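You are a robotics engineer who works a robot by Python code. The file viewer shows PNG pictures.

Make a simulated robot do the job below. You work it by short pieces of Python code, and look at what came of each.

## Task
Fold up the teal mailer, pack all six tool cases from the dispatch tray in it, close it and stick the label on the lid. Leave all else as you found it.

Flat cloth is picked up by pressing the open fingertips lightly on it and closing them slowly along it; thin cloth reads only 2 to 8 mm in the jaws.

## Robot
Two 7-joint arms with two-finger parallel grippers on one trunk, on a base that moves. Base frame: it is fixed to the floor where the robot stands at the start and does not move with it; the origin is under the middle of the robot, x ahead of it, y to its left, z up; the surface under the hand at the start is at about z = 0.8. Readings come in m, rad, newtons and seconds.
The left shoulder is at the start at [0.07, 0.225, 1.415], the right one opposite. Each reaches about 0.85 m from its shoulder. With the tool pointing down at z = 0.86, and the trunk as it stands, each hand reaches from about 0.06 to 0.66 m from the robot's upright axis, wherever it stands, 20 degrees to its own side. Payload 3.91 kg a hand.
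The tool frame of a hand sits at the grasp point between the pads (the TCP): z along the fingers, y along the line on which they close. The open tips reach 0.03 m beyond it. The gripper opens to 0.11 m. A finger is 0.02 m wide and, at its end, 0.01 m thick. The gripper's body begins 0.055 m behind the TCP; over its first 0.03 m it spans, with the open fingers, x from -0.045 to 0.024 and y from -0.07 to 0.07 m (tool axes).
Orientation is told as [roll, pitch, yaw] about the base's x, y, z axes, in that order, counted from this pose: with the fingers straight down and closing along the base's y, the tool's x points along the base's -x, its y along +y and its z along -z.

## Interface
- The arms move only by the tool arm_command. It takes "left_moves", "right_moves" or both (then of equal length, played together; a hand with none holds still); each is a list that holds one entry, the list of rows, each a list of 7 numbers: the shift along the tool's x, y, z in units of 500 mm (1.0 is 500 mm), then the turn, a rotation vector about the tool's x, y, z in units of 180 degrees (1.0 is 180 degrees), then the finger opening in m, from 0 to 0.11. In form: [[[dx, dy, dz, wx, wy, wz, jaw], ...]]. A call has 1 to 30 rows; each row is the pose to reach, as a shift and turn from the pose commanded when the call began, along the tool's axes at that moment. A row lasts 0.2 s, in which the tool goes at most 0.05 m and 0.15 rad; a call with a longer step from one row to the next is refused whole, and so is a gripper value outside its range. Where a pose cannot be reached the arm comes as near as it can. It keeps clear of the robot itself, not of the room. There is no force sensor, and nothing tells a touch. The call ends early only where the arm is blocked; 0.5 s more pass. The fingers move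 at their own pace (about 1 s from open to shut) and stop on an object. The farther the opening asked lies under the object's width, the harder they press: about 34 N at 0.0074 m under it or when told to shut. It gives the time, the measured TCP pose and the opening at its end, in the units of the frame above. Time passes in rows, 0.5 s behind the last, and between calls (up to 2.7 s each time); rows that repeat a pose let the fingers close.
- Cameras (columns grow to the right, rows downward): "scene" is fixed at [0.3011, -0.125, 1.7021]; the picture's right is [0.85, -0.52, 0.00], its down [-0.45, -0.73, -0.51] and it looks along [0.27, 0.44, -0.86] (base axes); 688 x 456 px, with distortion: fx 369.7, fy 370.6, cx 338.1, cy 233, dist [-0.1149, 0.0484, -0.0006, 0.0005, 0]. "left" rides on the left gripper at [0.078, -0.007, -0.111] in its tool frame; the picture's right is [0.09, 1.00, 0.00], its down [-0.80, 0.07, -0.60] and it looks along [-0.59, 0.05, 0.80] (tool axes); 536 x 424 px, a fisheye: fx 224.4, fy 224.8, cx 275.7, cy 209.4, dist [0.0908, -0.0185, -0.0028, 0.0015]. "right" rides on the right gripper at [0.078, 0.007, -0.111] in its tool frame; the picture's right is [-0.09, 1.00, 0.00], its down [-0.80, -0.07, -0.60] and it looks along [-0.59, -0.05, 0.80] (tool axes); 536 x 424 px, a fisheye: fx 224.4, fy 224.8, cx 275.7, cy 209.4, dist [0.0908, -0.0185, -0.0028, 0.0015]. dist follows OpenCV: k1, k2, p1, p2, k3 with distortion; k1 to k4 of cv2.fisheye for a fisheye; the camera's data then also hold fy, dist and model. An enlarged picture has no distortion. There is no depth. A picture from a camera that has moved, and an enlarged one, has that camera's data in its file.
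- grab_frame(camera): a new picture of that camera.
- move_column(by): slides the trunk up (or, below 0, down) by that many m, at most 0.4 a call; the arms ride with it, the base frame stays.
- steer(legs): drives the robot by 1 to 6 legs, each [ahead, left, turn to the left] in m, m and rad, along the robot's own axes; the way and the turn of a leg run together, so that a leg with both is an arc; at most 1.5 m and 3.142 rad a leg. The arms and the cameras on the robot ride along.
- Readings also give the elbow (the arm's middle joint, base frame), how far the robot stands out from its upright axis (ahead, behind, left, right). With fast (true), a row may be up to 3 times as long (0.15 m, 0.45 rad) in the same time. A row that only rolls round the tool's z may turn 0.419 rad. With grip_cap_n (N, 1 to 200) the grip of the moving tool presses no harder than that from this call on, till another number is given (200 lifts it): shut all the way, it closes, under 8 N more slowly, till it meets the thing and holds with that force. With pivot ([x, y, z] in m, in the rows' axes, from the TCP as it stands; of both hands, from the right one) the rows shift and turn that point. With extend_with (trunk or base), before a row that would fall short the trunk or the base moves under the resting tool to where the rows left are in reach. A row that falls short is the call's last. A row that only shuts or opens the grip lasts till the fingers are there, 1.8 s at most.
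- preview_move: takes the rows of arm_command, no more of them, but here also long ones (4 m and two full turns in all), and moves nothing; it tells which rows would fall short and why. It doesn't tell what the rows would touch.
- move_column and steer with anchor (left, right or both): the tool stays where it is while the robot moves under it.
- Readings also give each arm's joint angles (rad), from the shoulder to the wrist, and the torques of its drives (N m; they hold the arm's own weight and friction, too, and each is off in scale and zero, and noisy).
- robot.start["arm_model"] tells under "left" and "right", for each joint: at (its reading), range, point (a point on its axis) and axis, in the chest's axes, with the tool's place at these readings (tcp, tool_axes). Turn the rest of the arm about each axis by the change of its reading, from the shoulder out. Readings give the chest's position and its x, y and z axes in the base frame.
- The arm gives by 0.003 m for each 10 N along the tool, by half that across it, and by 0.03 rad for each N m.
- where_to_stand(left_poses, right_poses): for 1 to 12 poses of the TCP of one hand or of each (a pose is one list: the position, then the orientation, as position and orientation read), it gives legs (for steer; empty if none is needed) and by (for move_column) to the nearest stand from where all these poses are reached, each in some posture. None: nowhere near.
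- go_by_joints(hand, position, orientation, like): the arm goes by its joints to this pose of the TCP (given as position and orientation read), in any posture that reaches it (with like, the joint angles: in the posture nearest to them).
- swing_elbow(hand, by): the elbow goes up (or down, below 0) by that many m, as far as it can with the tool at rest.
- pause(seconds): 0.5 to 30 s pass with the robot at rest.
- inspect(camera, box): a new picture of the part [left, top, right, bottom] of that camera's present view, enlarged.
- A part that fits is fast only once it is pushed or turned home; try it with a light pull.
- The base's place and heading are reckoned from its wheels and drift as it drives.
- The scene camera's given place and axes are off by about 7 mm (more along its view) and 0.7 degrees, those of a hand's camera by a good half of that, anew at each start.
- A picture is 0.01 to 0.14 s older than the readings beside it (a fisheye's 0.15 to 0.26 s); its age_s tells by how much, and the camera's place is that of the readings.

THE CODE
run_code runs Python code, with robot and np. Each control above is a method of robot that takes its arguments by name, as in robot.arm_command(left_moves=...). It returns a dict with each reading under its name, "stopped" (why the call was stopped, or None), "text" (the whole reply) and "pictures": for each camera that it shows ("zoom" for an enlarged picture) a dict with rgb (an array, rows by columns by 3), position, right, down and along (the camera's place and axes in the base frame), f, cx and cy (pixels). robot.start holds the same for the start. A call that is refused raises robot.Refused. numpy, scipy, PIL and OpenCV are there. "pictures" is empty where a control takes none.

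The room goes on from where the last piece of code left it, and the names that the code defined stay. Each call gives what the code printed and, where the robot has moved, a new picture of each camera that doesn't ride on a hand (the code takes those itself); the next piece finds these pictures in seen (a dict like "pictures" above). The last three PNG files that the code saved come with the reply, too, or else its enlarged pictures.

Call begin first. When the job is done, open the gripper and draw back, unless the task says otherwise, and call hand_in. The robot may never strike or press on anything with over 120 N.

Request:
begin()

```text
The code runs in /workdir/runs/start0.
t: 0.0
left_position: [0.4485, 0.3165, 0.9321]
left_orientation: [0.0, 0.001, 0.0]
left_grip_width: 0.11
left_joint angles: [0.023, 0.005, 0.234, 1.625, 0.014, -1.646, -0.248]
left_joint torques: [9.6, 1.88, 0.48, 9.53, 0.23, -0.03, 0.3]
left_elbow: [0.0957, 0.23, 1.1164]
right_position: [0.3704, -0.0627, 0.9761]
right_orientation: [0.0, 0.001, 0.001]
right_grip_width: 0.1097
right_joint angles: [-0.112, 0.063, -0.496, 1.901, 0.005, -1.772, 0.494]
right_joint torques: [6.05, -3.47, 0.84, 8.43, 0.05, -0.09, 0.11]
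right_elbow: [0.0508, -0.233, 1.1137]
trunk travel left (down, up): [-0.91, 0.03]
robot x, y, heading: [0.0006, 0.0009, -0.002]
stands out: [0.494, 0.265, 0.387, 0.3]
chest position: [0.0047, 0.001, 1.4137]
chest axes: [[1.0, 0.0, -0.0026], [0.0, 1.0, -0.0007], [0.0026, 0.0007, 1.0]]
at 0 s; pictures: scene
```

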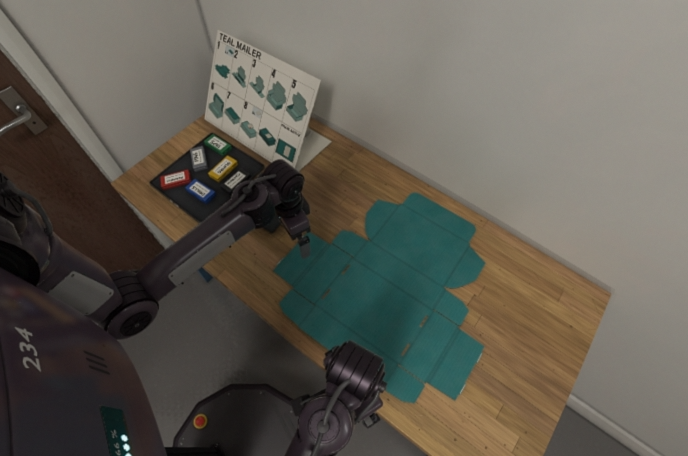

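```python
from PIL import Image
print(robot.start.keys())
print(robot.start["arm_model"])
def save(p,name):
    Image.fromarray(p['rgb']).save(name)
r=robot.inspect(camera="scene",box=[195,20,335,175]); save(r['pictures']['zoom'],'card.png')
print(r['pictures']['zoom']['rgb'].shape)
r=robot.grab_frame(camera="left"); save(r['pictures']['left'],'l.png')
print({k:v for k,v in r['pictures']['left'].items() if k!='rgb'})
r=robot.grab_frame(camera="right"); save(r['pictures']['right'],'r.png')
print(r['text'])
```

```text
dict_keys(['stopped', 'text', 't', 'left_position', 'left_orientation', 'left_grip_width', 'left_joint angles', 'left_joint torques', 'left_elbow', 'right_position', 'right_orientation', 'right_grip_width', 'right_joint angles', 'right_joint torques', 'right_elbow', 'trunk travel left (down, up)', 'robot x, y, heading', 'stands out', 'chest position', 'chest axes', 'pictures', 'arm_model'])
{'left': {'at': [0.02217, 0.00611, 0.2344, 1.62438, 0.01414, -1.64585, -0.24871], 'range': [[-1.15192, 2.96706], [-0.40143, 2.56563], [-2.56563, 2.56563], [0.03491, 2.51327], [-1.46608, 1.46608], [-2.00713, 2.00713], [-3.00197, 3.00197]], 'point': [[0.0663, 0.154, 0.0005], [0.0663, 0.224, 0.0005], [0.0685, 0.2246, -0.0895], [0.0931, 0.2307, -0.2989], [0.371, 0.2971, -0.2962], [0.4435, 0.3155, -0.2903], [0.4437, 0.3155, -0.3453]], 'axis': [[0.0, -1.0, -0.0007], [0.9997, 0.0, 0.0248], [-0.0248, -0.0067, 0.9997], [0.2324, -0.9726, -0.0008], [-0.0769, -0.0192, 0.9969], [0.2461, -0.9692, 0.0004], [-0.0043, -0.0007, 1.0]], 'slides': [False, False, False, False, False, False, False], 'tcp': [0.4443, 0.3156, -0.4803], 'tool_axes': [[-1.0, 0.0, -0.0043], [0.0, 1.0, 0.0007], [0.0043, 0.0007, -1.0]]}, 'right': {'at': [-0.1124, 0.06318, -0.49602, 1.90084, 0.00559, -1.77064, 0.4941],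 'range': [[-1.15192, 2.96706], [-0.40143, 2.56563], [-2.56563, 2.56563], [0.03491, 2.51327], [-1.46608, 1.46608], [-2.00713, 2.00713], [-3.00197, 3.00197]], 'point': [[0.0663, -0.156, 0.0003], [0.0663, -0.226, 0.0002], [0.0564, -0.2316, -0.0891], [0.0509, -0.2352, -0.2999], [0.2994, -0.0995, -0.2618], [0.364, -0.0646, -0.2466], [0.3643, -0.0646, -0.3016]], 'axis': [[0.0, -1.0, -0.0007], [-0.994, -0.0001, 0.1095], [-0.1093, -0.0625, -0.992], [0.4791, -0.8778, 0.0025], [0.1789, 0.0949, -0.9793], [0.4743, -0.8804, 0.0014], [0.0042, 0.0007, -1.0]], 'slides': [False, False, False, False, False, False, False], 'tcp': [0.3648, -0.0645, -0.4366], 'tool_axes': [[-1.0, -0.0002, -0.0042], [-0.0002, 1.0, 0.0007], [0.0042, 0.0007, -1.0]]}}
(452, 688, 3)
{'position': array([0.3707, 0.3108, 1.0431]), 'right': array([-0.0881,  0.9961, -0.0016]), 'down': array([0.8017, 0.0718, 0.5934]), 'along': array([ 0.5912,  0.0509, -0.8049]), 'f': 224.4, 'cx': 275.7, 'cy': 209.4, 'fy': 224.8, 'dist': array([ 0.0908, -0.0185, -0.0028,  0.0015]), 'model': 'fisheye', 'age_s': 0.183}
taken
at 0 s; pictures: card.png, l.png, r.png
```

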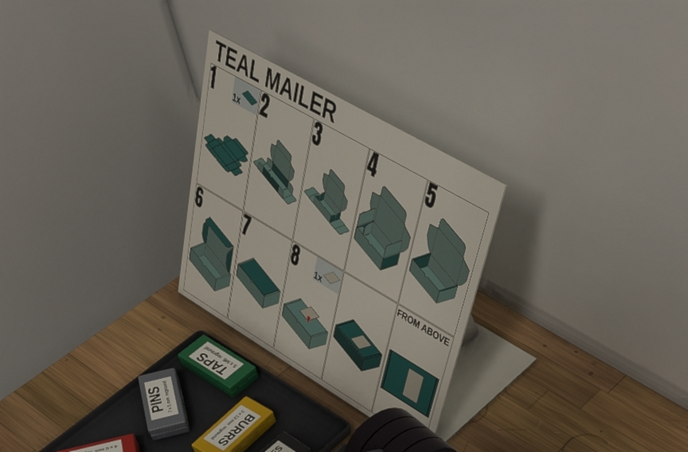

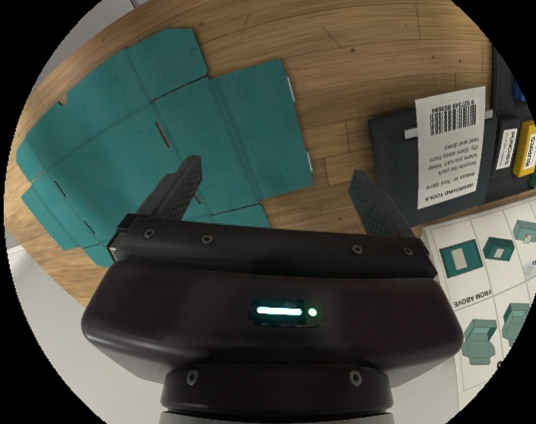

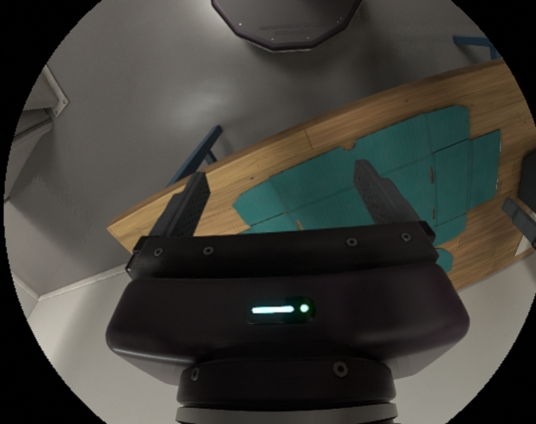

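```python
r=robot.inspect(camera="scene",box=[208,35,268,105]); save(r['pictures']['zoom'],'c1.png')
r=robot.inspect(camera="scene",box=[255,60,320,130]); save(r['pictures']['zoom'],'c2.png')
r=robot.inspect(camera="scene",box=[260,180,500,420]); save(r['pictures']['zoom'],'c3.png')
print({k:v for k,v in r['pictures']['zoom'].items() if k!='rgb'})
print({k:v for k,v in robot.start['pictures']['scene'].items() if k!='rgb'})
```

```text
{'position': array([ 0.3011, -0.125 ,  1.7021]), 'right': array([ 0.8526, -0.5226,  0.    ]), 'down': array([-0.4486, -0.7317, -0.5132]), 'along': array([ 0.2682,  0.4375, -0.8583]), 'f': 670.6, 'cx': 263.6, 'cy': 97.8, 'age_s': 0.095}
{'position': array([ 0.3011, -0.125 ,  1.7021]), 'right': array([ 0.8526, -0.5226,  0.    ]), 'down': array([-0.4486, -0.7317, -0.5132]), 'along': array([ 0.2682,  0.4375, -0.8583]), 'f': 369.7, 'cx': 338.1, 'cy': 233.0, 'fy': 370.6, 'dist': array([-0.1149,  0.0484, -0.0006,  0.0005,  0.    ]), 'model': 'radial', 'age_s': 0.095}
at 0 s; pictures: c1.png, c2.png, c3.png
```

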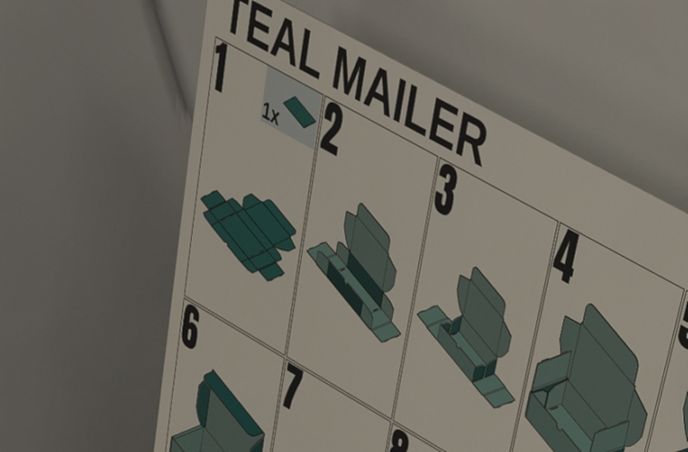

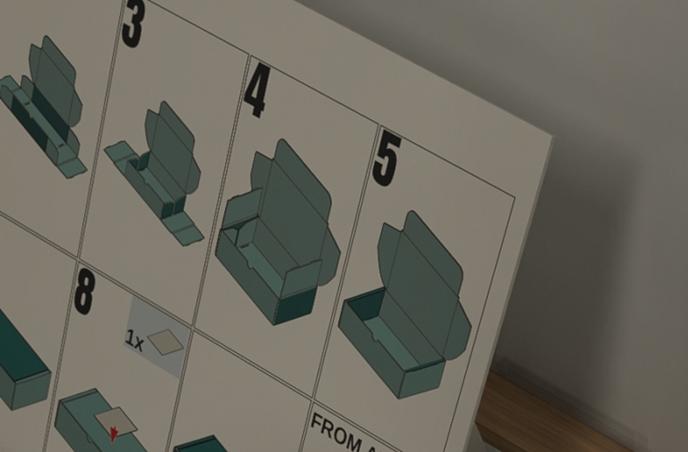

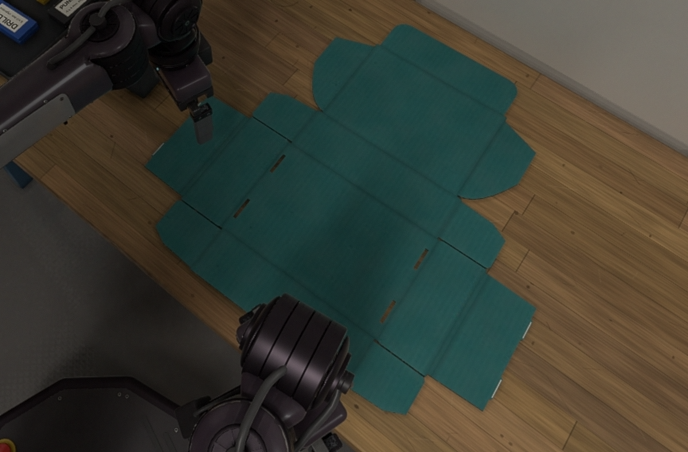

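```python
import cv2, time
from scipy.spatial.transform import Rotation as Rot, Slerp
from PIL import ImageDraw
np.set_printoptions(precision=4,suppress=True,linewidth=160)
def cam_axes(p):
    return np.array([p['right'],p['down'],p['along']],float)
def project(p,P):
    P=np.atleast_2d(np.asarray(P,float)); A=cam_axes(p)
    c=(P-p['position'])@A.T
    fx=p['f']; fy=p.get('fy',fx); m=p.get('model',None)
    if m=='fisheye':
        r=np.hypot(c[:,0],c[:,1])+1e-12; th=np.arctan2(r,c[:,2]); k=p['dist']
        td=th*(1+k[0]*th**2+k[1]*th**4+k[2]*th**6+k[3]*th**8)
        x=td*c[:,0]/r; y=td*c[:,1]/r
    else:
        z=np.maximum(c[:,2],1e-6); x=c[:,0]/z; y=c[:,1]/z
        if m=='radial':
            k1,k2,p1,p2,k3=p['dist']; r2=x*x+y*y; d=1+k1*r2+k2*r2**2+k3*r2**3
            x,y=x*d+2*p1*x*y+p2*(r2+2*x*x), y*d+p1*(r2+2*y*y)+2*p2*x*y
    return np.c_[fx*x+p['cx'],fy*y+p['cy']]
def ray(p,uv):
    uv=np.atleast_2d(np.asarray(uv,float)); fx=p['f']; fy=p.get('fy',fx); m=p.get('model',None)
    x=(uv[:,0]-p['cx'])/fx; y=(uv[:,1]-p['cy'])/fy
    if m=='fisheye':
        td=np.hypot(x,y)+1e-12; th=td.copy(); k=p['dist']
        for i in range(30): th=td/(1+k[0]*th**2+k[1]*th**4+k[2]*th**6+k[3]*th**8)
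        c=np.c_[np.sin(th)*x/td,np.sin(th)*y/td,np.cos(th)]
    else:
        if m=='radial':
            k1,k2,p1,p2,k3=p['dist']; x0,y0=x.copy(),y.copy()
            for i in range(30):
                r2=x*x+y*y; d=1+k1*r2+k2*r2**2+k3*r2**3
                x,y=(x0-(2*p1*x*y+p2*(r2+2*x*x)))/d,(y0-(p1*(r2+2*y*y)+2*p2*x*y))/d
        c=np.c_[x,y,np.ones_like(x)]
    d=c@cam_axes(p); return d/np.linalg.norm(d,axis=1,keepdims=True)
def hit(p,uv,z):
    d=ray(p,uv); t=(z-p['position'][2])/d[:,2]; return p['position']+d*t[:,None]
def tri(obs):
    A=np.zeros((3,3)); b=np.zeros(3); L=[]
    for p,uv in obs:
        d=ray(p,uv)[0]; M=np.eye(3)-np.outer(d,d); A+=M; b+=M@p['position']; L.append((M,p['position']))
    X=np.linalg.solve(A,b); return X,[float(np.linalg.norm(M@(X-o))) for M,o in L]
def topview(p,xr,yr,z,res=0.001,grid=0.05,name=None,gain=1.0):
    # picture: up = +x, left = +y
    xs=np.arange(xr[1],xr[0],-res); ys=np.arange(yr[1],yr[0],-res)
    X,Y=np.meshgrid(xs,ys,indexing='ij')
    uv=project(p,np.c_[X.ravel(),Y.ravel(),np.full(X.size,z)]).astype(np.float32)
    im=cv2.remap(p['rgb'],uv[:,0].reshape(X.shape),uv[:,1].reshape(X.shape),cv2.INTER_CUBIC)
    im=np.clip(im.astype(float)*gain,0,255).astype(np.uint8)
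    I=Image.fromarray(im); D=ImageDraw.Draw(I)
    if grid:
        for x in np.arange(np.ceil(xr[0]/grid)*grid,xr[1],grid):
            r=(xr[1]-x)/res; D.line([(0,r),(8,r)],fill=(255,255,0)); D.text((10,r-5),'%.2f'%x,fill=(255,255,0))
            for y in np.arange(np.ceil(yr[0]/grid)*grid,yr[1],grid):
                c=(yr[1]-y)/res; D.line([(c-2,r),(c+2,r)],fill=(255,255,0)); D.line([(c,r-2),(c,r+2)],fill=(255,255,0))
        for y in np.arange(np.ceil(yr[0]/grid)*grid,yr[1],grid):
            c=(yr[1]-y)/res; D.text((c-12,2),'%.2f'%y,fill=(255,255,0))
    if name: I.save(name)
    return I
S0=robot.start['pictures']['scene']
topview(S0,(0.2,1.0),(-0.6,0.9),0.8,res=0.00125,grid=0.1,name='top.png',gain=1.4)
print(robot.start['text'])
```

```text
t: 0.0
left_position: [0.4485, 0.3165, 0.9321]
left_orientation: [0.0, 0.001, 0.0]
left_grip_width: 0.11
left_joint angles: [0.023, 0.005, 0.234, 1.625, 0.014, -1.646, -0.248]
left_joint torques: [9.6, 1.88, 0.48, 9.53, 0.23, -0.03, 0.3]
left_elbow: [0.0957, 0.23, 1.1164]
right_position: [0.3704, -0.0627, 0.9761]
right_orientation: [0.0, 0.001, 0.001]
right_grip_width: 0.1097
right_joint angles: [-0.112, 0.063, -0.496, 1.901, 0.005, -1.772, 0.494]
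right_joint torques: [6.05, -3.47, 0.84, 8.43, 0.05, -0.09, 0.11]
right_elbow: [0.0508, -0.233, 1.1137]
trunk travel left (down, up): [-0.91, 0.03]
robot x, y, heading: [0.0006, 0.0009, -0.002]
stands out: [0.494, 0.265, 0.387, 0.3]
chest position: [0.0047, 0.001, 1.4137]
chest axes: [[1.0, 0.0, -0.0026], [0.0, 1.0, -0.0007], [0.0026, 0.0007, 1.0]]
at 0 s; pictures: top.png
```

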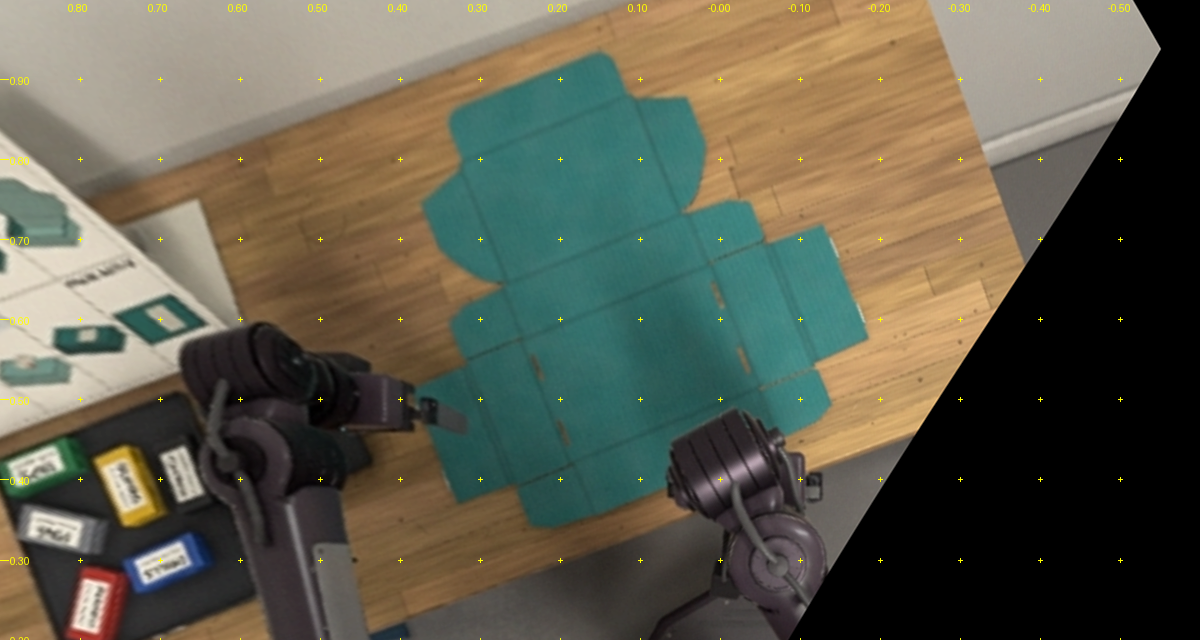

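```python
R0=np.diag([-1.,1.,-1.])
def Rrpy(o): return Rot.from_euler('xyz',o).as_matrix()@R0
def rpy(R): return Rot.from_matrix(R@R0.T).as_euler('xyz')
LAST=dict(robot.start)
CMD={}
def sync(r,h,jaw=None):
    CMD[h]=[np.array(r[h+'_position'],float),Rrpy(r[h+'_orientation']),CMD[h][2] if (h in CMD and jaw is None) else jaw]
for h in('left','right'): sync(robot.start,h,0.11)
def upd(r):
    global LAST
    if 'left_position' in r: LAST=r
    return r
def interp(start,wps,vs,ws):
    p,R,j=start; out=[]
    for w in wps:
        p2=p if w[0] is None else np.asarray(w[0],float); R2=R if w[1] is None else w[1]; j2=j if w[2] is None else w[2]
        rv=Rot.from_matrix(R.T@R2).as_rotvec()
        n=max(1,int(np.ceil(np.linalg.norm(p2-p)/vs-1e-9)),int(np.ceil(np.linalg.norm(rv)/ws-1e-9)))
        if len(w)>3: n=max(n,w[3])
        for i in range(1,n+1):
            t=i/n; out.append((p+(p2-p)*t,R@Rot.from_rotvec(rv*t).as_matrix(),j2))
        p,R,j=p2,R2,j2
    return out
def rows_of(start,poses):
    p,R,_=start
    return [[*(R.T@(q-p)/0.5).tolist(),*(Rot.from_matrix(R.T@Q).as_rotvec()/np.pi).tolist(),float(j)] for q,Q,j in poses]
def play(seqs,verbose=True,**kw):
    n=max(len(s) for s in seqs.values())
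    for h in seqs: seqs[h]=seqs[h]+[seqs[h][-1]]*(n-len(seqs[h]))
    i=0; ok=True
    while i<n:
        k=min(30,n-i)
        # keep turns under 170 deg in a call
        while k>1 and any(max(Rot.from_matrix(CMD[h][1].T@q[1]).magnitude() for q in seqs[h][i:i+k])>2.9 for h in seqs): k-=1
        args={h+'_moves':[rows_of(CMD[h],seqs[h][i:i+k])] for h in seqs}
        r=upd(robot.arm_command(**args,**kw))
        for h in seqs: CMD[h]=list(seqs[h][i+k-1])
        if r['stopped']:
            print('STOPPED:',r['stopped'])
            for h in seqs: 
                print(h,'wanted',CMD[h][0]); sync(r,h)
            ok=False; break
        i+=k
    if verbose:
        for h in seqs: report(h)
    return ok
def report(h):
    r=LAST; p=np.array(r[h+'_position']); R=Rrpy(r[h+'_orientation'])
    print(h,'pos',p,'rpy',np.degrees(r[h+'_orientation']).round(1),'jaw',r[h+'_grip_width'],'err mm',((p-CMD[h][0])*1000).round(1),'rot err',np.degrees(Rot.from_matrix(R@CMD[h][1].T).as_rotvec()).round(1))
def go(left=None,right=None,vs=0.04,ws=0.13,verbose=True,**kw):
    seqs={}
    if left: seqs['left']=interp(CMD['left'],left,vs,ws)
    if right: seqs['right']=interp(CMD['right'],right,vs,ws)
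    return play(seqs,verbose,**kw)
def preview(h,wps):
    poses=interp(CMD[h],wps,10,10)
    r=robot.preview_move(**{h+'_moves':[rows_of(CMD[h],poses)]}); print(r['text'][:900]); return r
def grab(c,name=None):
    p=robot.grab_frame(camera=c)['pictures'][c]
    if name: save(p,name)
    return p
def zoom(c,box,name=None,gain=1.0):
    p=robot.inspect(camera=c,box=[int(b) for b in box])['pictures']['zoom']
    if name: Image.fromarray(np.clip(p['rgb'].astype(float)*gain,0,255).astype(np.uint8)).save(name)
    return p
L0=grab('left'); Rr0=grab('right')
go(left=[([0.36,0.40,1.10],Rrpy([0,0,0.35]),None)],right=[([0.36,-0.2,1.10],Rrpy([0,0,0.35]),None)])
L1=grab('left','l.png'); R1=grab('right','r.png')
print(LAST['text'])
```

```text
left pos [0.428  0.3357 0.9688] rpy [-0.1  0.2  4.6] jaw 0.11 err mm [  68.   -64.3 -131.2] rot err [ -0.2   0.2 -15.5]
right pos [ 0.3661 -0.0907  1.0012] rpy [0.  0.1 4. ] jaw 0.1097 err mm [  6.1 109.3 -98.8] rot err [ -0.    0.1 -16. ]
t: 3.1
left_position: [0.428, 0.3357, 0.9688]
left_orientation: [-0.002, 0.004, 0.08]
left_grip_width: 0.11
left_joint angles: [0.028, 0.211, -0.03, 1.689, 0.993, -1.826, -0.873]
left_joint torques: [9.08, 3.57, 2.0, 8.58, 0.2, -0.07, 0.31]
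left_elbow: [0.0979, 0.2856, 1.1197]
left hand out of reach, approached as far as the arm can: row 2 (row 2: the arm would meet the robot's body; short by 0.024 m and 0.035 rad)
right_position: [0.3661, -0.0907, 1.0012]
right_orientation: [0.0, 0.001, 0.07]
right_grip_width: 0.1097
right_joint angles: [-0.182, -0.033, -0.304, 1.998, -0.316, -1.847, 0.529]
right_joint torques: [5.01, -2.84, -0.13, 8.41, 0.08, -0.09, 0.17]
right_elbow: [0.0344, -0.2083, 1.1193]
right hand out of reach, approached as far as the arm can: row 2 (row 2: the arm would meet the robot's body; short by 0.037 m and 0.07 rad)
left joints allow a turn about the tool's z of: [3.491, 0.0]
right joints allow a turn about the tool's z of: [3.316, 0.0]
trunk travel left (down, up): [-0.91, 0.03]
robot x, y, heading: [0.0006, 0.0009, -0.002]
stands out: [0.48, 0.265, 0.407, 0.281]
chest position: [0.0047, 0.0011, 1.414]
chest axes: [[1.0, 0.0, -0.0026], [0.0, 1.0, -0.0008], [0.0026, 0.0008, 1.0]]
at 3 s; pictures: scene, l.png, r.png
```

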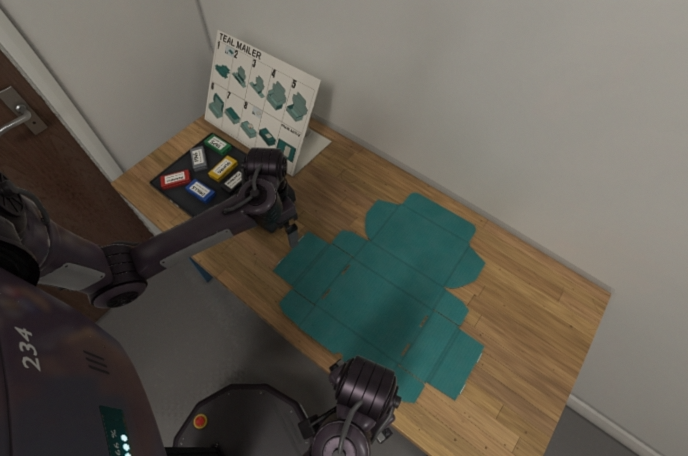

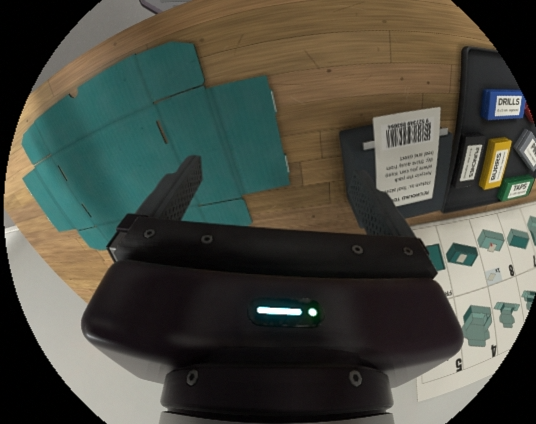

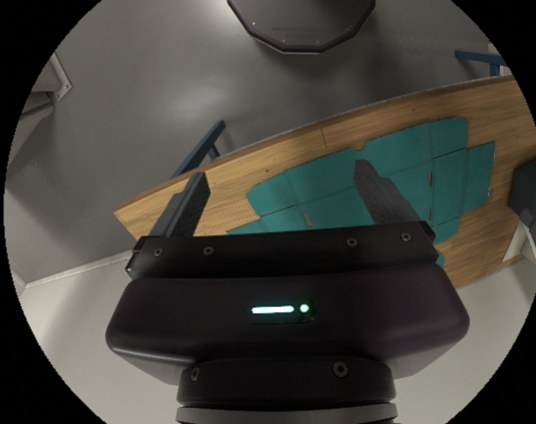

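```python
def play(seqs,verbose=True,**kw):
    n=max(len(s) for s in seqs.values())
    for h in seqs: seqs[h]=seqs[h]+[seqs[h][-1]]*(n-len(seqs[h]))
    i=0; ok=True
    while i<n:
        k=min(30,n-i)
        while k>1 and any(max(Rot.from_matrix(CMD[h][1].T@q[1]).magnitude() for q in seqs[h][i:i+k])>2.9 for h in seqs): k-=1
        args={h+'_moves':[rows_of(CMD[h],seqs[h][i:i+k])] for h in seqs}
        r=upd(robot.arm_command(**args,**kw))
        for h in seqs: CMD[h]=list(seqs[h][i+k-1])
        odd=[l for l in r['text'].split('\n') if ('reach' in l or 'short' in l or 'block' in l or 'stop' in l)]
        if r['stopped'] or odd:
            print('STOPPED:',r['stopped'],odd)
            for h in seqs: 
                print(h,'wanted',CMD[h][0]); sync(r,h)
            ok=False; break
        i+=k
    if verbose:
        for h in seqs: report(h)
    return ok
for h in('left','right'): sync(LAST,h)
zoom('left',[190,40,320,220],'z1.png',1.4)
zoom('left',[320,80,470,240],'z2.png',1.2)
zoom('left',[20,30,230,250],'z3.png',1.5)
```

```text
at 3 s; pictures: z1.png, z2.png, z3.png
```

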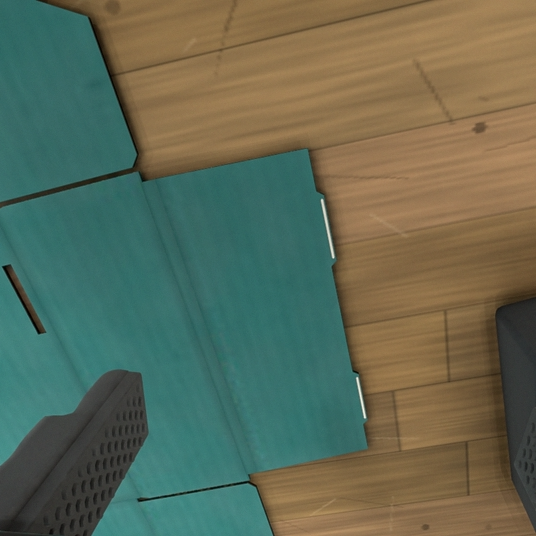

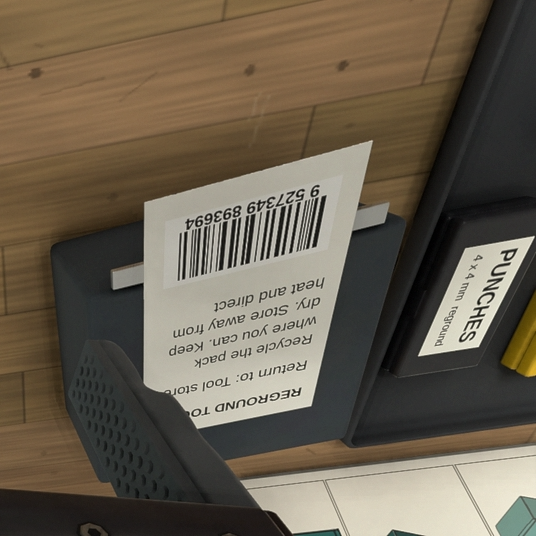

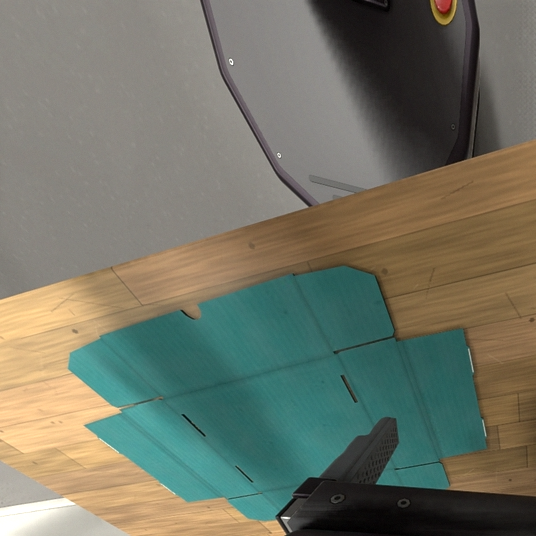

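```python
from scipy.optimize import least_squares
AM=robot.start['arm_model']
def fk(h,q,full=False):
    m=AM[h]; R=np.eye(3); t=np.zeros(3); pts=[]
    for i in range(7):
        a=np.array(m['axis'][i]); a=a/np.linalg.norm(a); c=np.array(m['point'][i])
        pts.append(R@c+t)
        Ri=Rot.from_rotvec(a*(q[i]-m['at'][i])).as_matrix()
        t=t+R@(c-Ri@c); R=R@Ri
    p=R@np.array(m['tcp'])+t; Q=R@np.array(m['tool_axes']).T
    return (p,Q,np.array(pts)) if full else (p,Q)
def chest(r=None):
    r=r or LAST; return np.array(r['chest position']),np.array(r['chest axes']).T
for h in ('left','right'):
    c,A=chest(); p,Q=fk(h,LAST[h+'_joint angles']); print(c+A@p,LAST[h+'_position'],np.degrees(rpy(A@Q)))
S1=seen['scene']
ims=[]
for p in (S1,L1,R1,L0):
    ims.append(np.array(topview(p,(0.3,0.75),(-0.25,0.45),0.80,res=0.001,grid=0.05,gain=1.4)))
Image.fromarray(np.vstack([np.hstack(ims[:2]),np.hstack(ims[2:])])).save('top.png')
```

```text
[0.4259 0.335  0.9698] [0.428, 0.3357, 0.9688] [-0.0826  0.0609  4.6125]
[ 0.3648 -0.0916  1.0011] [0.3661, -0.0907, 1.0012] [0.0091 0.015  4.0012]
at 3 s; pictures: top.png
```

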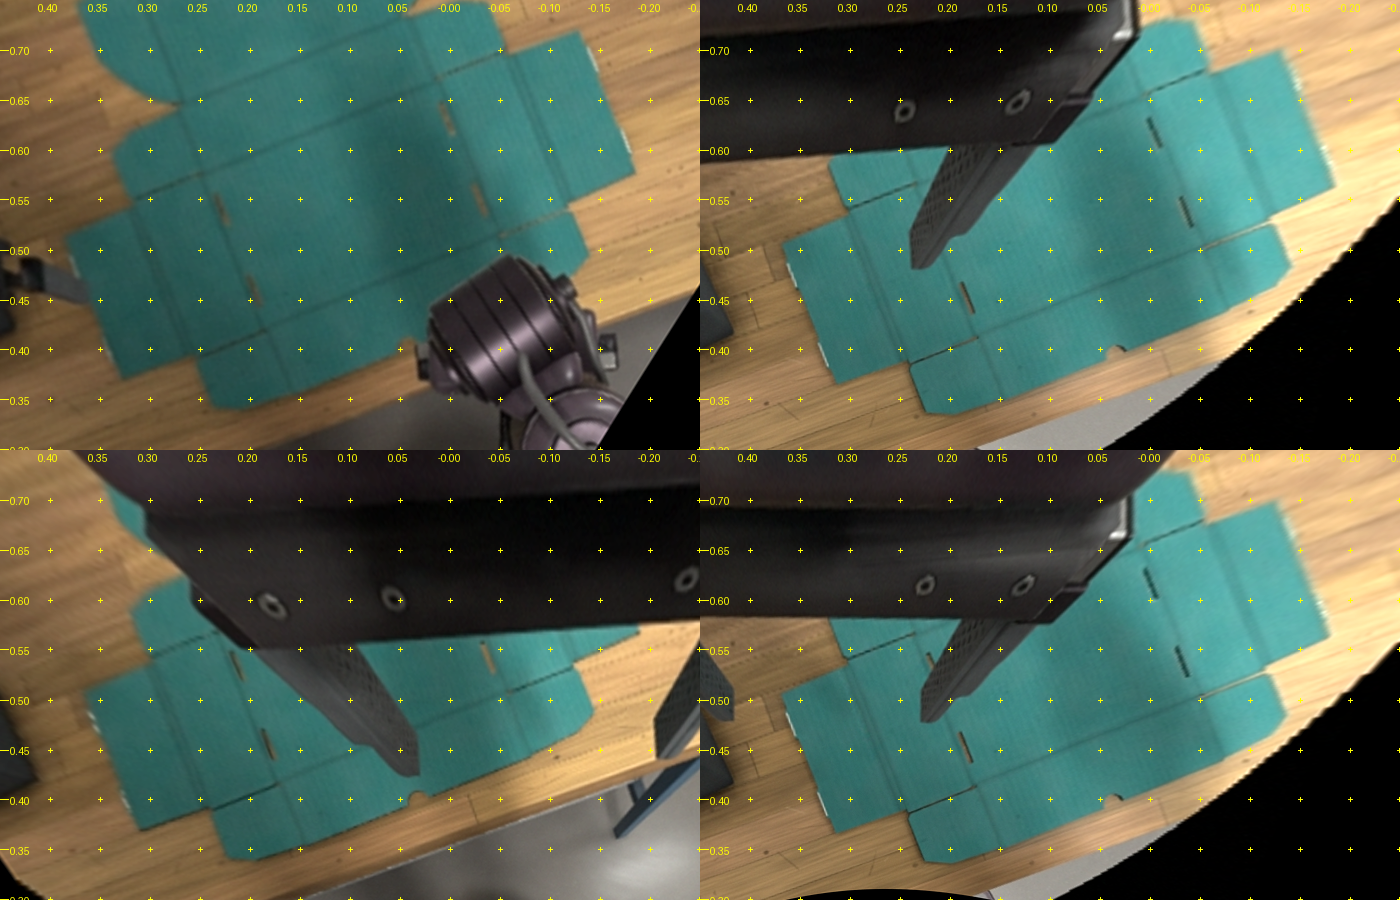

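```python
r=upd(robot.steer(legs=[[0.087,-0.063,0.0],[0,0,0.36]])); print(r['text'])
for h in('left','right'): sync(LAST,h)
L2=grab('left','l.png'); R2=grab('right','r.png')
```

```text
t: 5.8
left_position: [0.3679, 0.4015, 0.9704]
left_orientation: [-0.001, 0.004, 0.441]
left_grip_width: 0.11
left_joint angles: [0.028, 0.211, -0.031, 1.689, 0.993, -1.826, -0.873]
left_joint torques: [10.13, 3.39, 2.12, 8.48, 0.18, 0.02, 0.29]
left_elbow: [0.0756, 0.2391, 1.1215]
right_position: [0.4616, -0.0183, 1.0003]
right_orientation: [-0.001, 0.003, 0.433]
right_grip_width: 0.1097
right_joint angles: [-0.183, -0.031, -0.305, 2.0, -0.316, -1.847, 0.531]
right_joint torques: [6.12, -3.11, 0.21, 7.89, 0.06, -0.07, 0.1]
right_elbow: [0.1945, -0.248, 1.1154]
trunk travel left (down, up): [-0.91, 0.03]
robot x, y, heading: [0.087, -0.0645, 0.365]
stands out: [0.479, 0.265, 0.406, 0.28]
chest position: [0.0905, -0.062, 1.4152]
chest axes: [[0.9346, 0.3558, -0.0022], [-0.3558, 0.9346, -0.0011], [0.0017, 0.0018, 1.0]]
at 6 s; pictures: scene, l.png, r.png
```

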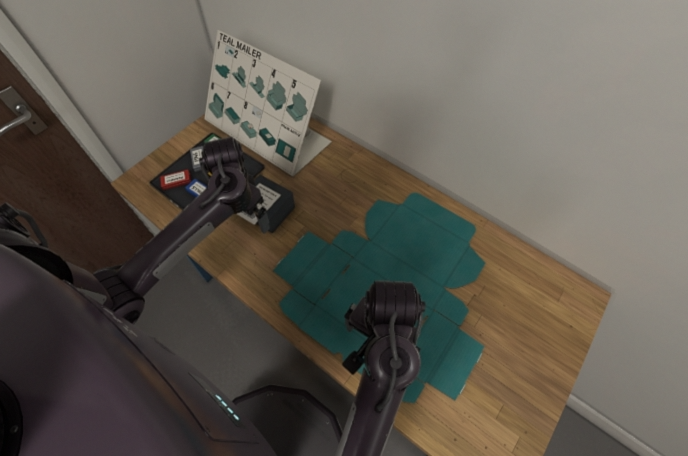

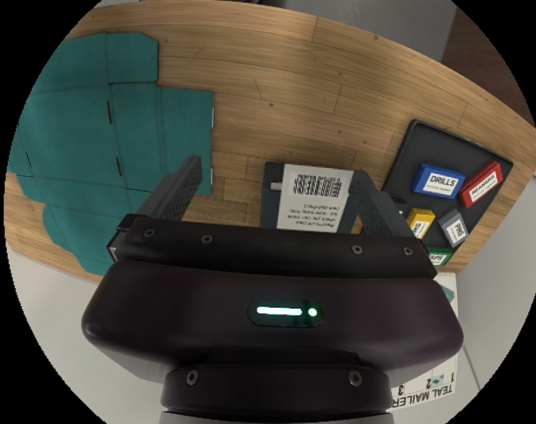

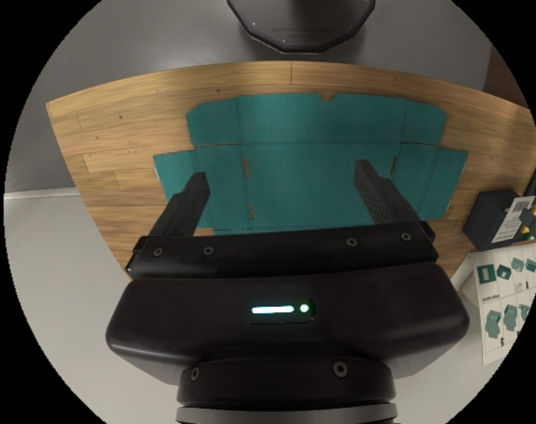

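```python
WO=np.array([0.087,-0.0645,0.0]); WR=Rot.from_euler('z',0.365).as_matrix()
def toW(p): return (np.asarray(p,float)-WO)@WR
def fromW(p): return np.asarray(p,float)@WR.T+WO
def pose(h,r=None):
    r=r or LAST; return toW(r[h+'_position']),WR.T@Rrpy(r[h+'_orientation'])
def sync(r,h,jaw=None):
    p,R=pose(h,r); CMD[h]=[p,R,CMD[h][2] if jaw is None else jaw]
def report(h):
    p,R=pose(h)
    print(h,'pos',p,'rpy',np.degrees(rpy(R)).round(1),'jaw',LAST[h+'_grip_width'],'err mm',((p-CMD[h][0])*1000).round(1),'rot err',np.degrees(Rot.from_matrix(R@CMD[h][1].T).as_rotvec()).round(1))
def D(r=0,p=0,y=0): return Rrpy(np.radians([r,p,y]))
for h in('left','right'): sync(LAST,h); report(h)
CAL={'left':np.zeros(6),'right':np.zeros(6),'scene':np.zeros(6)}
def wrap(p,c):
    q=dict(p); q['cam']=c
    q['position0']=toW(p['position']); q['A0']=cam_axes(p)@WR
    q['Rt']=pose(c)[1] if c!='scene' else np.eye(3)
    return corr(q)
def corr(q,cal=None):
    e=(cal or CAL)[q['cam']]; q=dict(q); Rt=q['Rt']
    A=q['A0']@Rot.from_rotvec(Rt@e[3:]).as_matrix().T
    q['right'],q['down'],q['along']=A; q['position']=q['position0']+Rt@e[:3]
    return q
def grab(c,name=None,gain=1.0):
    r=robot.grab_frame(camera=c); p=wrap(r['pictures'][c],c)
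    if name: Image.fromarray(np.clip(p['rgb'].astype(float)*gain,0,255).astype(np.uint8)).save(name)
    return p
def zoom(c,box,name=None,gain=1.0):
    p=wrap(robot.inspect(camera=c,box=[int(b) for b in box])['pictures']['zoom'],c)
    if name: Image.fromarray(np.clip(p['rgb'].astype(float)*gain,0,255).astype(np.uint8)).save(name)
    return p
VIEWS=[grab('left'),grab('right')]
plan=[(([0.42,0.25,0.95],D(0,0,0)),([0.42,-0.2,0.95],D(0,0,0))),
      (([0.50,0.17,0.95],D(0,-25,-30)),([0.50,-0.17,0.95],D(0,-25,30))),
      (([0.48,0.20,0.92],D(0,0,40)),([0.48,-0.20,0.92],D(0,0,-40))),
      (([0.45,0.20,0.92],D(0,0,-70)),([0.45,-0.20,0.92],D(0,0,70))),
      (([0.58,0.22,1.02],D(0,-35,0)),([0.58,-0.22,1.02],D(0,-35,0)))]
for a,b in plan:
    ok=go(left=[(a[0],a[1],None)],right=[(b[0],b[1],None)])
    VIEWS+= [grab('left'),grab('right')]
    if not ok: break
ims=[v['rgb'] for v in VIEWS]
while len(ims)%4: ims.append(ims[0]*0)
Image.fromarray(np.vstack([np.hstack(ims[i:i+4]) for i in range(0,len(ims),4)])).save('views.png')
```

```text
left pos [0.4287 0.335  0.9704] rpy [-0.1  0.2  4.4] jaw 0.11 err mm [0. 0. 0.] rot err [0. 0. 0.]
right pos [ 0.3664 -0.0906  1.0003] rpy [-0.1  0.2  3.9] jaw 0.1097 err mm [0. 0. 0.] rot err [0. 0. 0.]
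STOPPED: None ["left hand out of reach, approached as far as the arm can: row 1 (row 1: the arm would meet the robot's body; short by 0.021 m and 0.017 rad)"]
left wanted [0.42 0.25 0.95]
right wanted [ 0.42 -0.2   0.95]
left pos [0.4286 0.325  0.9674] rpy [-0.1  0.2  4. ] jaw 0.11 err mm [0. 0. 0.] rot err [0. 0. 0.]
right pos [ 0.3815 -0.1192  0.9894] rpy [-0.1  0.3  2.8] jaw 0.1097 err mm [0. 0. 0.] rot err [0. 0. 0.]
at 7 s; pictures: scene
```

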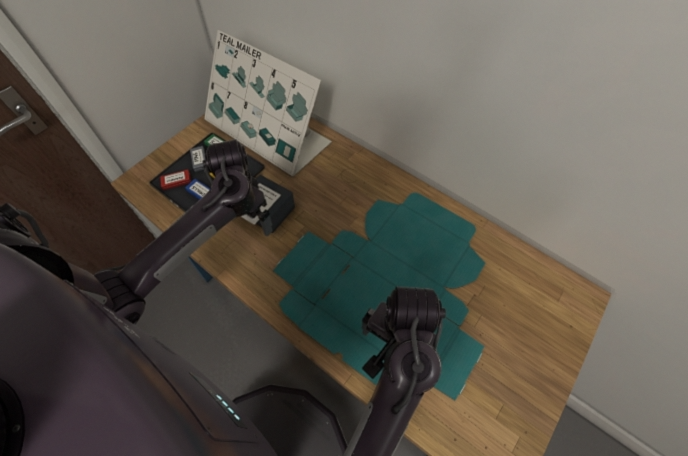

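```python
print(LAST['left_joint angles'],LAST['right_joint angles'])
def preview(h,wps):
    poses=interp(CMD[h],wps,10,10)
    r=robot.preview_move(**{h+'_moves':[rows_of(CMD[h],poses)]}); print(r['text'][:900]); return r
preview('left',[([0.44,0.31,0.96],D(0,-20,0),None)])
ok=go(left=[([0.44,0.31,0.96],D(0,-20,0),None)],right=[([0.42,-0.15,0.97],D(0,-20,0),None)])
print(LAST['left_joint angles'],LAST['right_joint angles'])
VIEWS+= [grab('left'),grab('right')]
plan=[(([0.50,0.17,0.95],D(0,-25,-30)),([0.50,-0.17,0.95],D(0,-25,30))),
      (([0.48,0.20,0.91],D(0,-5,40)),([0.48,-0.20,0.91],D(0,-5,-40))),
      (([0.45,0.20,0.91],D(0,0,-70)),([0.45,-0.20,0.91],D(0,0,70))),
      (([0.58,0.22,1.02],D(0,-35,0)),([0.58,-0.22,1.02],D(0,-35,0)))]
for a,b in plan:
    if not ok: break
    ok=go(left=[(a[0],a[1],None)],right=[(b[0],b[1],None)])
    print(LAST['left_joint angles'],LAST['right_joint angles'])
    VIEWS+= [grab('left'),grab('right')]
ims=[v['rgb'] for v in VIEWS]
while len(ims)%4: ims.append(ims[0]*0)
Image.fromarray(np.vstack([np.hstack(ims[i:i+4]) for i in range(0,len(ims),4)])).save('/workdir/runs/start0/views2.png')
```

```text
[0.026, 0.208, -0.054, 1.693, 0.995, -1.822, -0.86] [-0.173, -0.073, -0.176, 1.957, -0.424, -1.82, 0.522]
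left hand would fall short: row 1 (row 1: the arm would meet the robot's body; short by 0.006 m and 0.105 rad; another posture of the arm reaches the last pose; with extend_with the robot looks for a place from which the rows are in reach)
STOPPED: None ["left hand out of reach, approached as far as the arm can: row 3 (row 3: the arm would meet the robot's body; short by 0.006 m and 0.105 rad)"]
left wanted [0.44 0.31 0.96]
right wanted [ 0.42 -0.15  0.97]
left pos [0.4373 0.3131 0.9628] rpy [ -0.1 -14.4   1.1] jaw 0.11 err mm [0. 0. 0.] rot err [0. 0. 0.]
right pos [ 0.4207 -0.1499  0.9693] rpy [ -0.  -20.2   0. ] jaw 0.1097 err mm [0. 0. 0.] rot err [0. 0. 0.]
[-0.038, -0.164, 0.209, 1.82, 0.925, -1.45, -1.152] [-0.206, 0.281, -0.3, 1.99, -0.344, -1.36, 0.737]
at 8 s; pictures: scene
```

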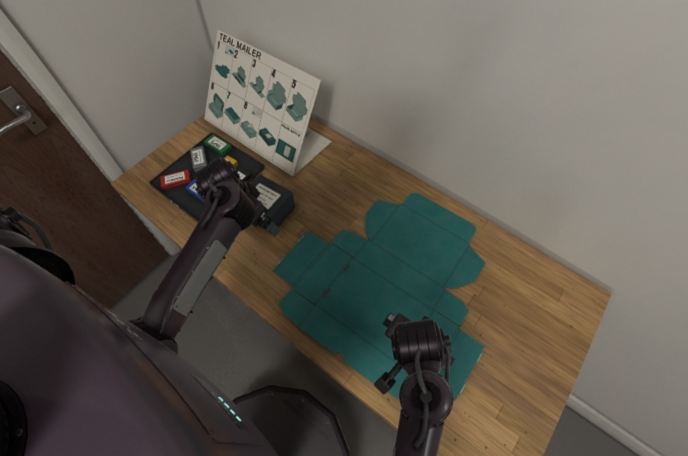

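```python
def chestW(dz=0,off=(0,0)):
    c,A=chest(); return toW(c)+np.array([off[0],off[1],dz]),WR.T@A
def fkW(h,q,dz=0,off=(0,0)):
    c,A=chestW(dz,off); p,Q,pts=fk(h,q,True); return c+A@p,A@Q,pts@A.T+c
RNG=np.array(AM['left']['range'])
def ik(h,p,R,q0=None,dz=0,off=(0,0),tries=1,pref=None,w=1.0):
    lo=RNG[:,0]+0.05; hi=RNG[:,1]-0.05; lo[1]=0.0
    pref=np.array([0.2,0.5,0,1.5,0,-1.0,0]) if pref is None else pref
    wt=np.array([0.3,0.8,0.3,0.2,1.0,0.6,0.15])*0.004*w
    def f(q):
        a,Q,_=fkW(h,q,dz,off)
        return np.r_[(a-p)*3,Rot.from_matrix(Q@R.T).as_rotvec(),(q-pref)*wt]
    best=None; rs=np.random.RandomState(0)
    for t in range(tries):
        s=np.array(LAST[h+'_joint angles'] if q0 is None else q0) if t==0 else pref+rs.randn(7)*np.array([.4,.4,.7,.3,.5,.7,1.8])
        o=least_squares(f,np.clip(s,lo+1e-3,hi-1e-3),bounds=(lo,hi),max_nfev=60)
        if best is None or o.cost<best.cost: best=o
    e=f(best.x); return best.x,np.linalg.norm(e[:3])/3,np.linalg.norm(e[3:6])
def gbj(h,p,R,like=None):
    if like is None:
        like,e1,e2=ik(h,np.array(p),R,tries=5); print('ik',like.round(2),round(e1,4),round(e2,3))
    r=upd(robot.go_by_joints(hand=h,position=fromW(p).tolist(),orientation=rpy(WR@R).tolist(),like=[float(x) for x in like]))
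    if r['stopped']: print('STOPPED',r['stopped'])
    CMD[h]=[np.array(p,float),R,CMD[h][2]]; report(h); print(LAST[h+'_joint angles'])
    if np.linalg.norm(pose(h)[0]-CMD[h][0])>0.004: sync(LAST,h)
t=time.time()
gbj('left',[0.46,0.27,0.97],D(0,-20,0)); print(time.time()-t)
VIEWS+= [grab('left'),grab('right')]
ok=True
for a,b in plan:
    if not ok: break
    ok=go(left=[(a[0],a[1],None)],right=[(b[0],b[1],None)])
    print(LAST['left_joint angles'],LAST['right_joint angles'])
    VIEWS+= [grab('left'),grab('right')]
def sheet(ims,n,name):
    ims=list(ims)
    while len(ims)%n: ims.append(ims[0]*0)
    Image.fromarray(np.vstack([np.hstack(ims[i:i+n]) for i in range(0,len(ims),n)])).save(name)
sheet([v['rgb'][::2,::2] for v in VIEWS],4,'views.png')
```

```text
ik [-0.15  0.    0.24  1.87 -0.55 -1.35  0.33] 0.0 0.0
left pos [0.4599 0.2696 0.9693] rpy [  0.2 -19.8   0.2] jaw 0.11 err mm [-0.1 -0.4 -0.7] rot err [0.2 0.2 0.2]
[-0.159, -0.003, 0.225, 1.881, -0.496, -1.354, 0.29]
2.329178810119629
left pos [0.4995 0.1718 0.9504] rpy [ -0.2 -25.2 -29.8] jaw 0.11 err mm [-0.5  1.8  0.4] rot err [-0.3 -0.   0.1]
right pos [ 0.5009 -0.1681  0.9485] rpy [  0.5 -25.1  30. ] jaw 0.1097 err mm [ 0.9  1.9 -1.5] rot err [0.4 0.1 0.2]
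[-0.03, -0.017, 0.119, 1.686, -0.744, -1.203, 0.112] [0.007, 0.124, 0.014, 1.655, -0.871, -1.119, 0.368]
left pos [0.4802 0.199  0.9092] rpy [-0.2 -5.  40. ] jaw 0.11 err mm [ 0.2 -1.  -0.8] rot err [-0.1 -0.2  0. ]
right pos [ 0.4802 -0.1984  0.9097] rpy [  0.4  -4.8 -40. ] jaw 0.1097 err mm [ 0.2  1.6 -0.3] rot err [ 0.4 -0.1 -0. ]
[0.052, 0.054, -0.152, 1.532, 0.065, -1.513, 0.787] [0.056, 0.059, -0.119, 1.532, -0.147, -1.515, 0.96]
left pos [0.4486 0.2004 0.9108] rpy [  0.1   0.  -70. ] jaw 0.11 err mm [-1.4  0.4  0.8] rot err [ 0.  -0.1  0. ]
right pos [ 0.4497 -0.1978  0.9095] rpy [-0.1  0.  70.2] jaw 0.1097 err mm [-0.3  2.2 -0.5] rot err [-0.  -0.1  0.2]
[0.059, 0.0, 0.098, 1.524, -0.892, -1.581, -0.424] [0.103, 0.01, 0.106, 1.471, -1.107, -1.571, -0.227]
left pos [0.5819 0.2213 1.0195] rpy [  0.3 -35.   -0.1] jaw 0.11 err mm [ 1.9  1.3 -0.5] rot err [ 0.3 -0.   0.1]
right pos [ 0.5792 -0.2193  1.02  ] rpy [  0.1 -34.9  -0.2] jaw 0.1097 err mm [-0.8  0.7  0. ] rot err [ 0.   0.1 -0.1]
[0.075, 0.089, -0.049, 1.721, -0.124, -1.175, 0.201] [0.089, 0.173, -0.084, 1.719, -0.281, -1.168, 0.419]
at 23 s; pictures: scene, views.png
```

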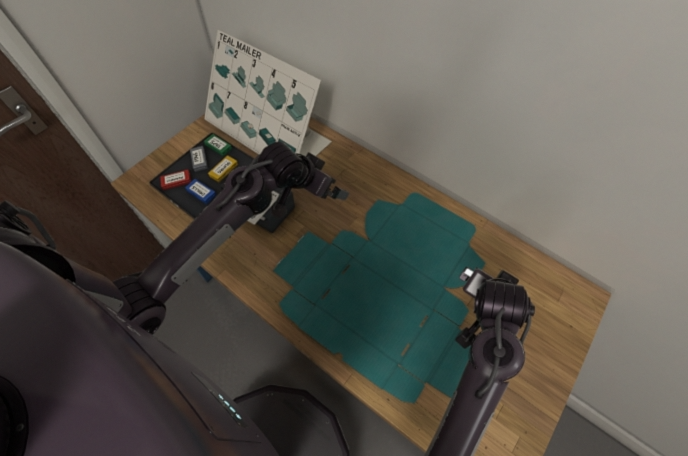

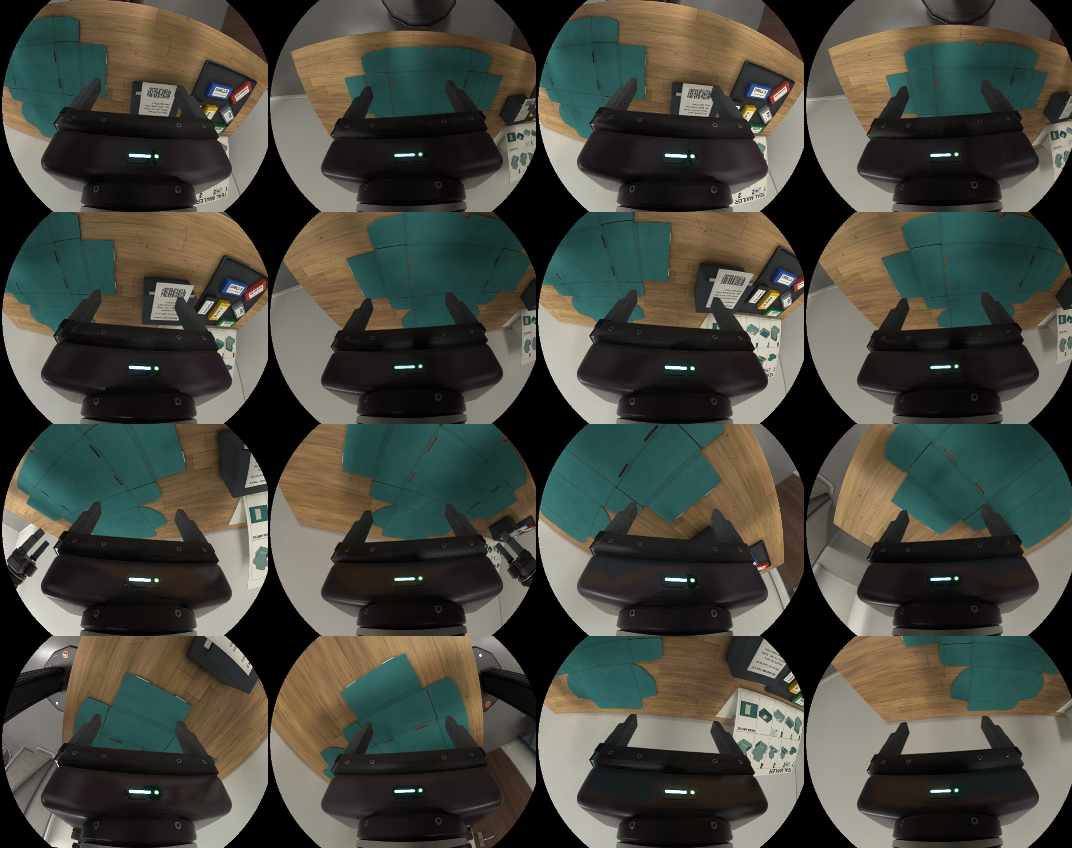

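```python
VIEWS.append(grab('scene'))
gm=np.ones((424,536),np.uint8)
cv2.fillPoly(gm,[np.array([(0,424),(60,330),(95,235),(130,195),(185,145),(218,160),(205,215),(365,212),(342,150),(375,150),(425,200),(455,235),(490,330),(536,424)])],0)
yy,xx=np.mgrid[:424,:536]; gm[np.hypot(xx-275.7,yy-209.4)>250]=0
UR=(0.32,0.85); VR=(-0.45,0.36); RES=0.001
def rect(p,z):
    xs=np.arange(UR[1],UR[0],-RES); ys=np.arange(VR[1],VR[0],-RES); X,Y=np.meshgrid(xs,ys,indexing='ij')
    P=np.c_[X.ravel(),Y.ravel(),np.full(X.size,z)]
    uv=project(p,P).astype(np.float32); mu,mv=uv[:,0].reshape(X.shape),uv[:,1].reshape(X.shape)
    g=cv2.remap(p['rgb'],mu,mv,cv2.INTER_CUBIC).astype(np.float32)
    m=cv2.remap(gm if p['cam']!='scene' else np.ones((456,688),np.uint8),mu,mv,cv2.INTER_NEAREST)
    d=np.linalg.norm(P-p['position'],axis=1).reshape(X.shape)
    if p['cam']!='scene': m=m*(d<0.45)
    g=np.log(g+15); g=cv2.GaussianBlur(g,(0,0),1.2)-cv2.GaussianBlur(g,(0,0),7)
    return g,m
def matches(views,z,S=24,h=24):
    RV=[rect(corr(v),z) for v in views]; out=[]
    for i in range(len(views)):
        gi,mi=RV[i]
        gray=gi.mean(2)+gi[...,0]-gi[...,1]
        mm=cv2.erode(mi.astype(np.uint8),np.ones((2*h+5,2*h+5),np.uint8),borderValue=0)
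        C=cv2.goodFeaturesToTrack(gray,60,0.02,22,mask=mm,blockSize=11)
        if C is None: continue
        for j in range(len(views)):
            if j==i or views[i]['cam']=='scene': continue
            gj,mj=RV[j]
            for c,r in C[:,0].astype(int):
                if r-h-S<0 or c-h-S<0 or r+h+S>=gj.shape[0] or c+h+S>=gj.shape[1]: continue
                if not mj[r-h:r+h,c-h:c+h].all(): continue
                res=cv2.matchTemplate(gj[r-h-S:r+h+S+1,c-h-S:c+h+S+1],gi[r-h:r+h+1,c-h:c+h+1],cv2.TM_CCOEFF_NORMED)
                _,mx,_,(a,b)=cv2.minMaxLoc(res)
                if mx<0.8 or min(a,b)<2 or max(a,b)>2*S-2: continue
                H=np.array([[res[b,a+1]+res[b,a-1]-2*mx,(res[b+1,a+1]+res[b-1,a-1]-res[b+1,a-1]-res[b-1,a+1])/4],[0,res[b+1,a]+res[b-1,a]-2*mx]]); H[1,0]=H[0,1]
                if np.linalg.eigvalsh(H).max()>-0.008: continue
                dd=-np.linalg.solve(H,[(res[b,a+1]-res[b,a-1])/2,(res[b+1,a]-res[b-1,a])/2])
                Pi=[UR[1]-r*RES,VR[1]-c*RES,z]; Pj=[UR[1]-(r+b-S+dd[1])*RES,VR[1]-(c+a-S+dd[0])*RES,z]
                out.append((i,j,*project(corr(views[i]),Pi)[0],*project(corr(views[j]),Pj)[0]))
    return np.array(out)
def ba(views,M,z0):
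    names=['left','right','scene']
    def f(x,raw=False):
        cal={n:x[6*k:6*k+6] for k,n in enumerate(names)}; V=[corr(v,cal) for v in views]
        A=np.zeros((len(M),3)); B=A.copy()
        for k,v in enumerate(V):
            s=M[:,0]==k
            if s.any(): A[s]=hit(v,M[s,2:4],x[18])
            s=M[:,1]==k
            if s.any(): B[s]=hit(v,M[s,4:6],x[18])
        e=(A-B)[:,:2]*1000
        if raw: return e
        return np.r_[e.ravel(),x[:18]/np.tile([.005]*3+[.01]*3,3)]
    o=least_squares(f,np.r_[CAL['left'],CAL['right'],CAL['scene'],z0],loss='soft_l1',f_scale=1.0,x_scale=0.01)
    for k,n in enumerate(names): CAL[n]=o.x[6*k:6*k+6]
    e=np.linalg.norm(f(o.x,True),axis=1); print('n',len(M),'scene n',(M[:,1]==len(views)-1).sum(),'median mm',np.median(e),'z',o.x[18]); return o.x[18]
z=0.80
for it in range(2):
    M=matches(VIEWS,z,S=24 if it==0 else 8); z=ba(VIEWS,M,z)
    for n in CAL: print(n,(CAL[n][:3]*1000).round(1),np.degrees(CAL[n][3:]).round(2))
```

```text
n 1557 scene n 169 median mm 2.0969929123297786 z 0.8032879679927182
left [-2.2 -2.5 -6. ] [ 0.17 -0.28 -0.26]
right [ 0.8 -3.4 -8.2] [ 0.21  0.02 -0.33]
scene [ 1.4 -2.8 -5.8] [-0.56  0.23  0.17]
n 1680 scene n 202 median mm 2.0624181845359644 z 0.8031878716495223
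left [-1.8 -2.6 -5.7] [ 0.15 -0.38 -0.23]
right [ 0.8 -3.5 -8.3] [ 0.21  0.02 -0.34]
scene [ 1.4 -4.5 -6.3] [-0.47  0.22  0.2 ]
at 23 s; pictures: none, as the robot has not moved
```

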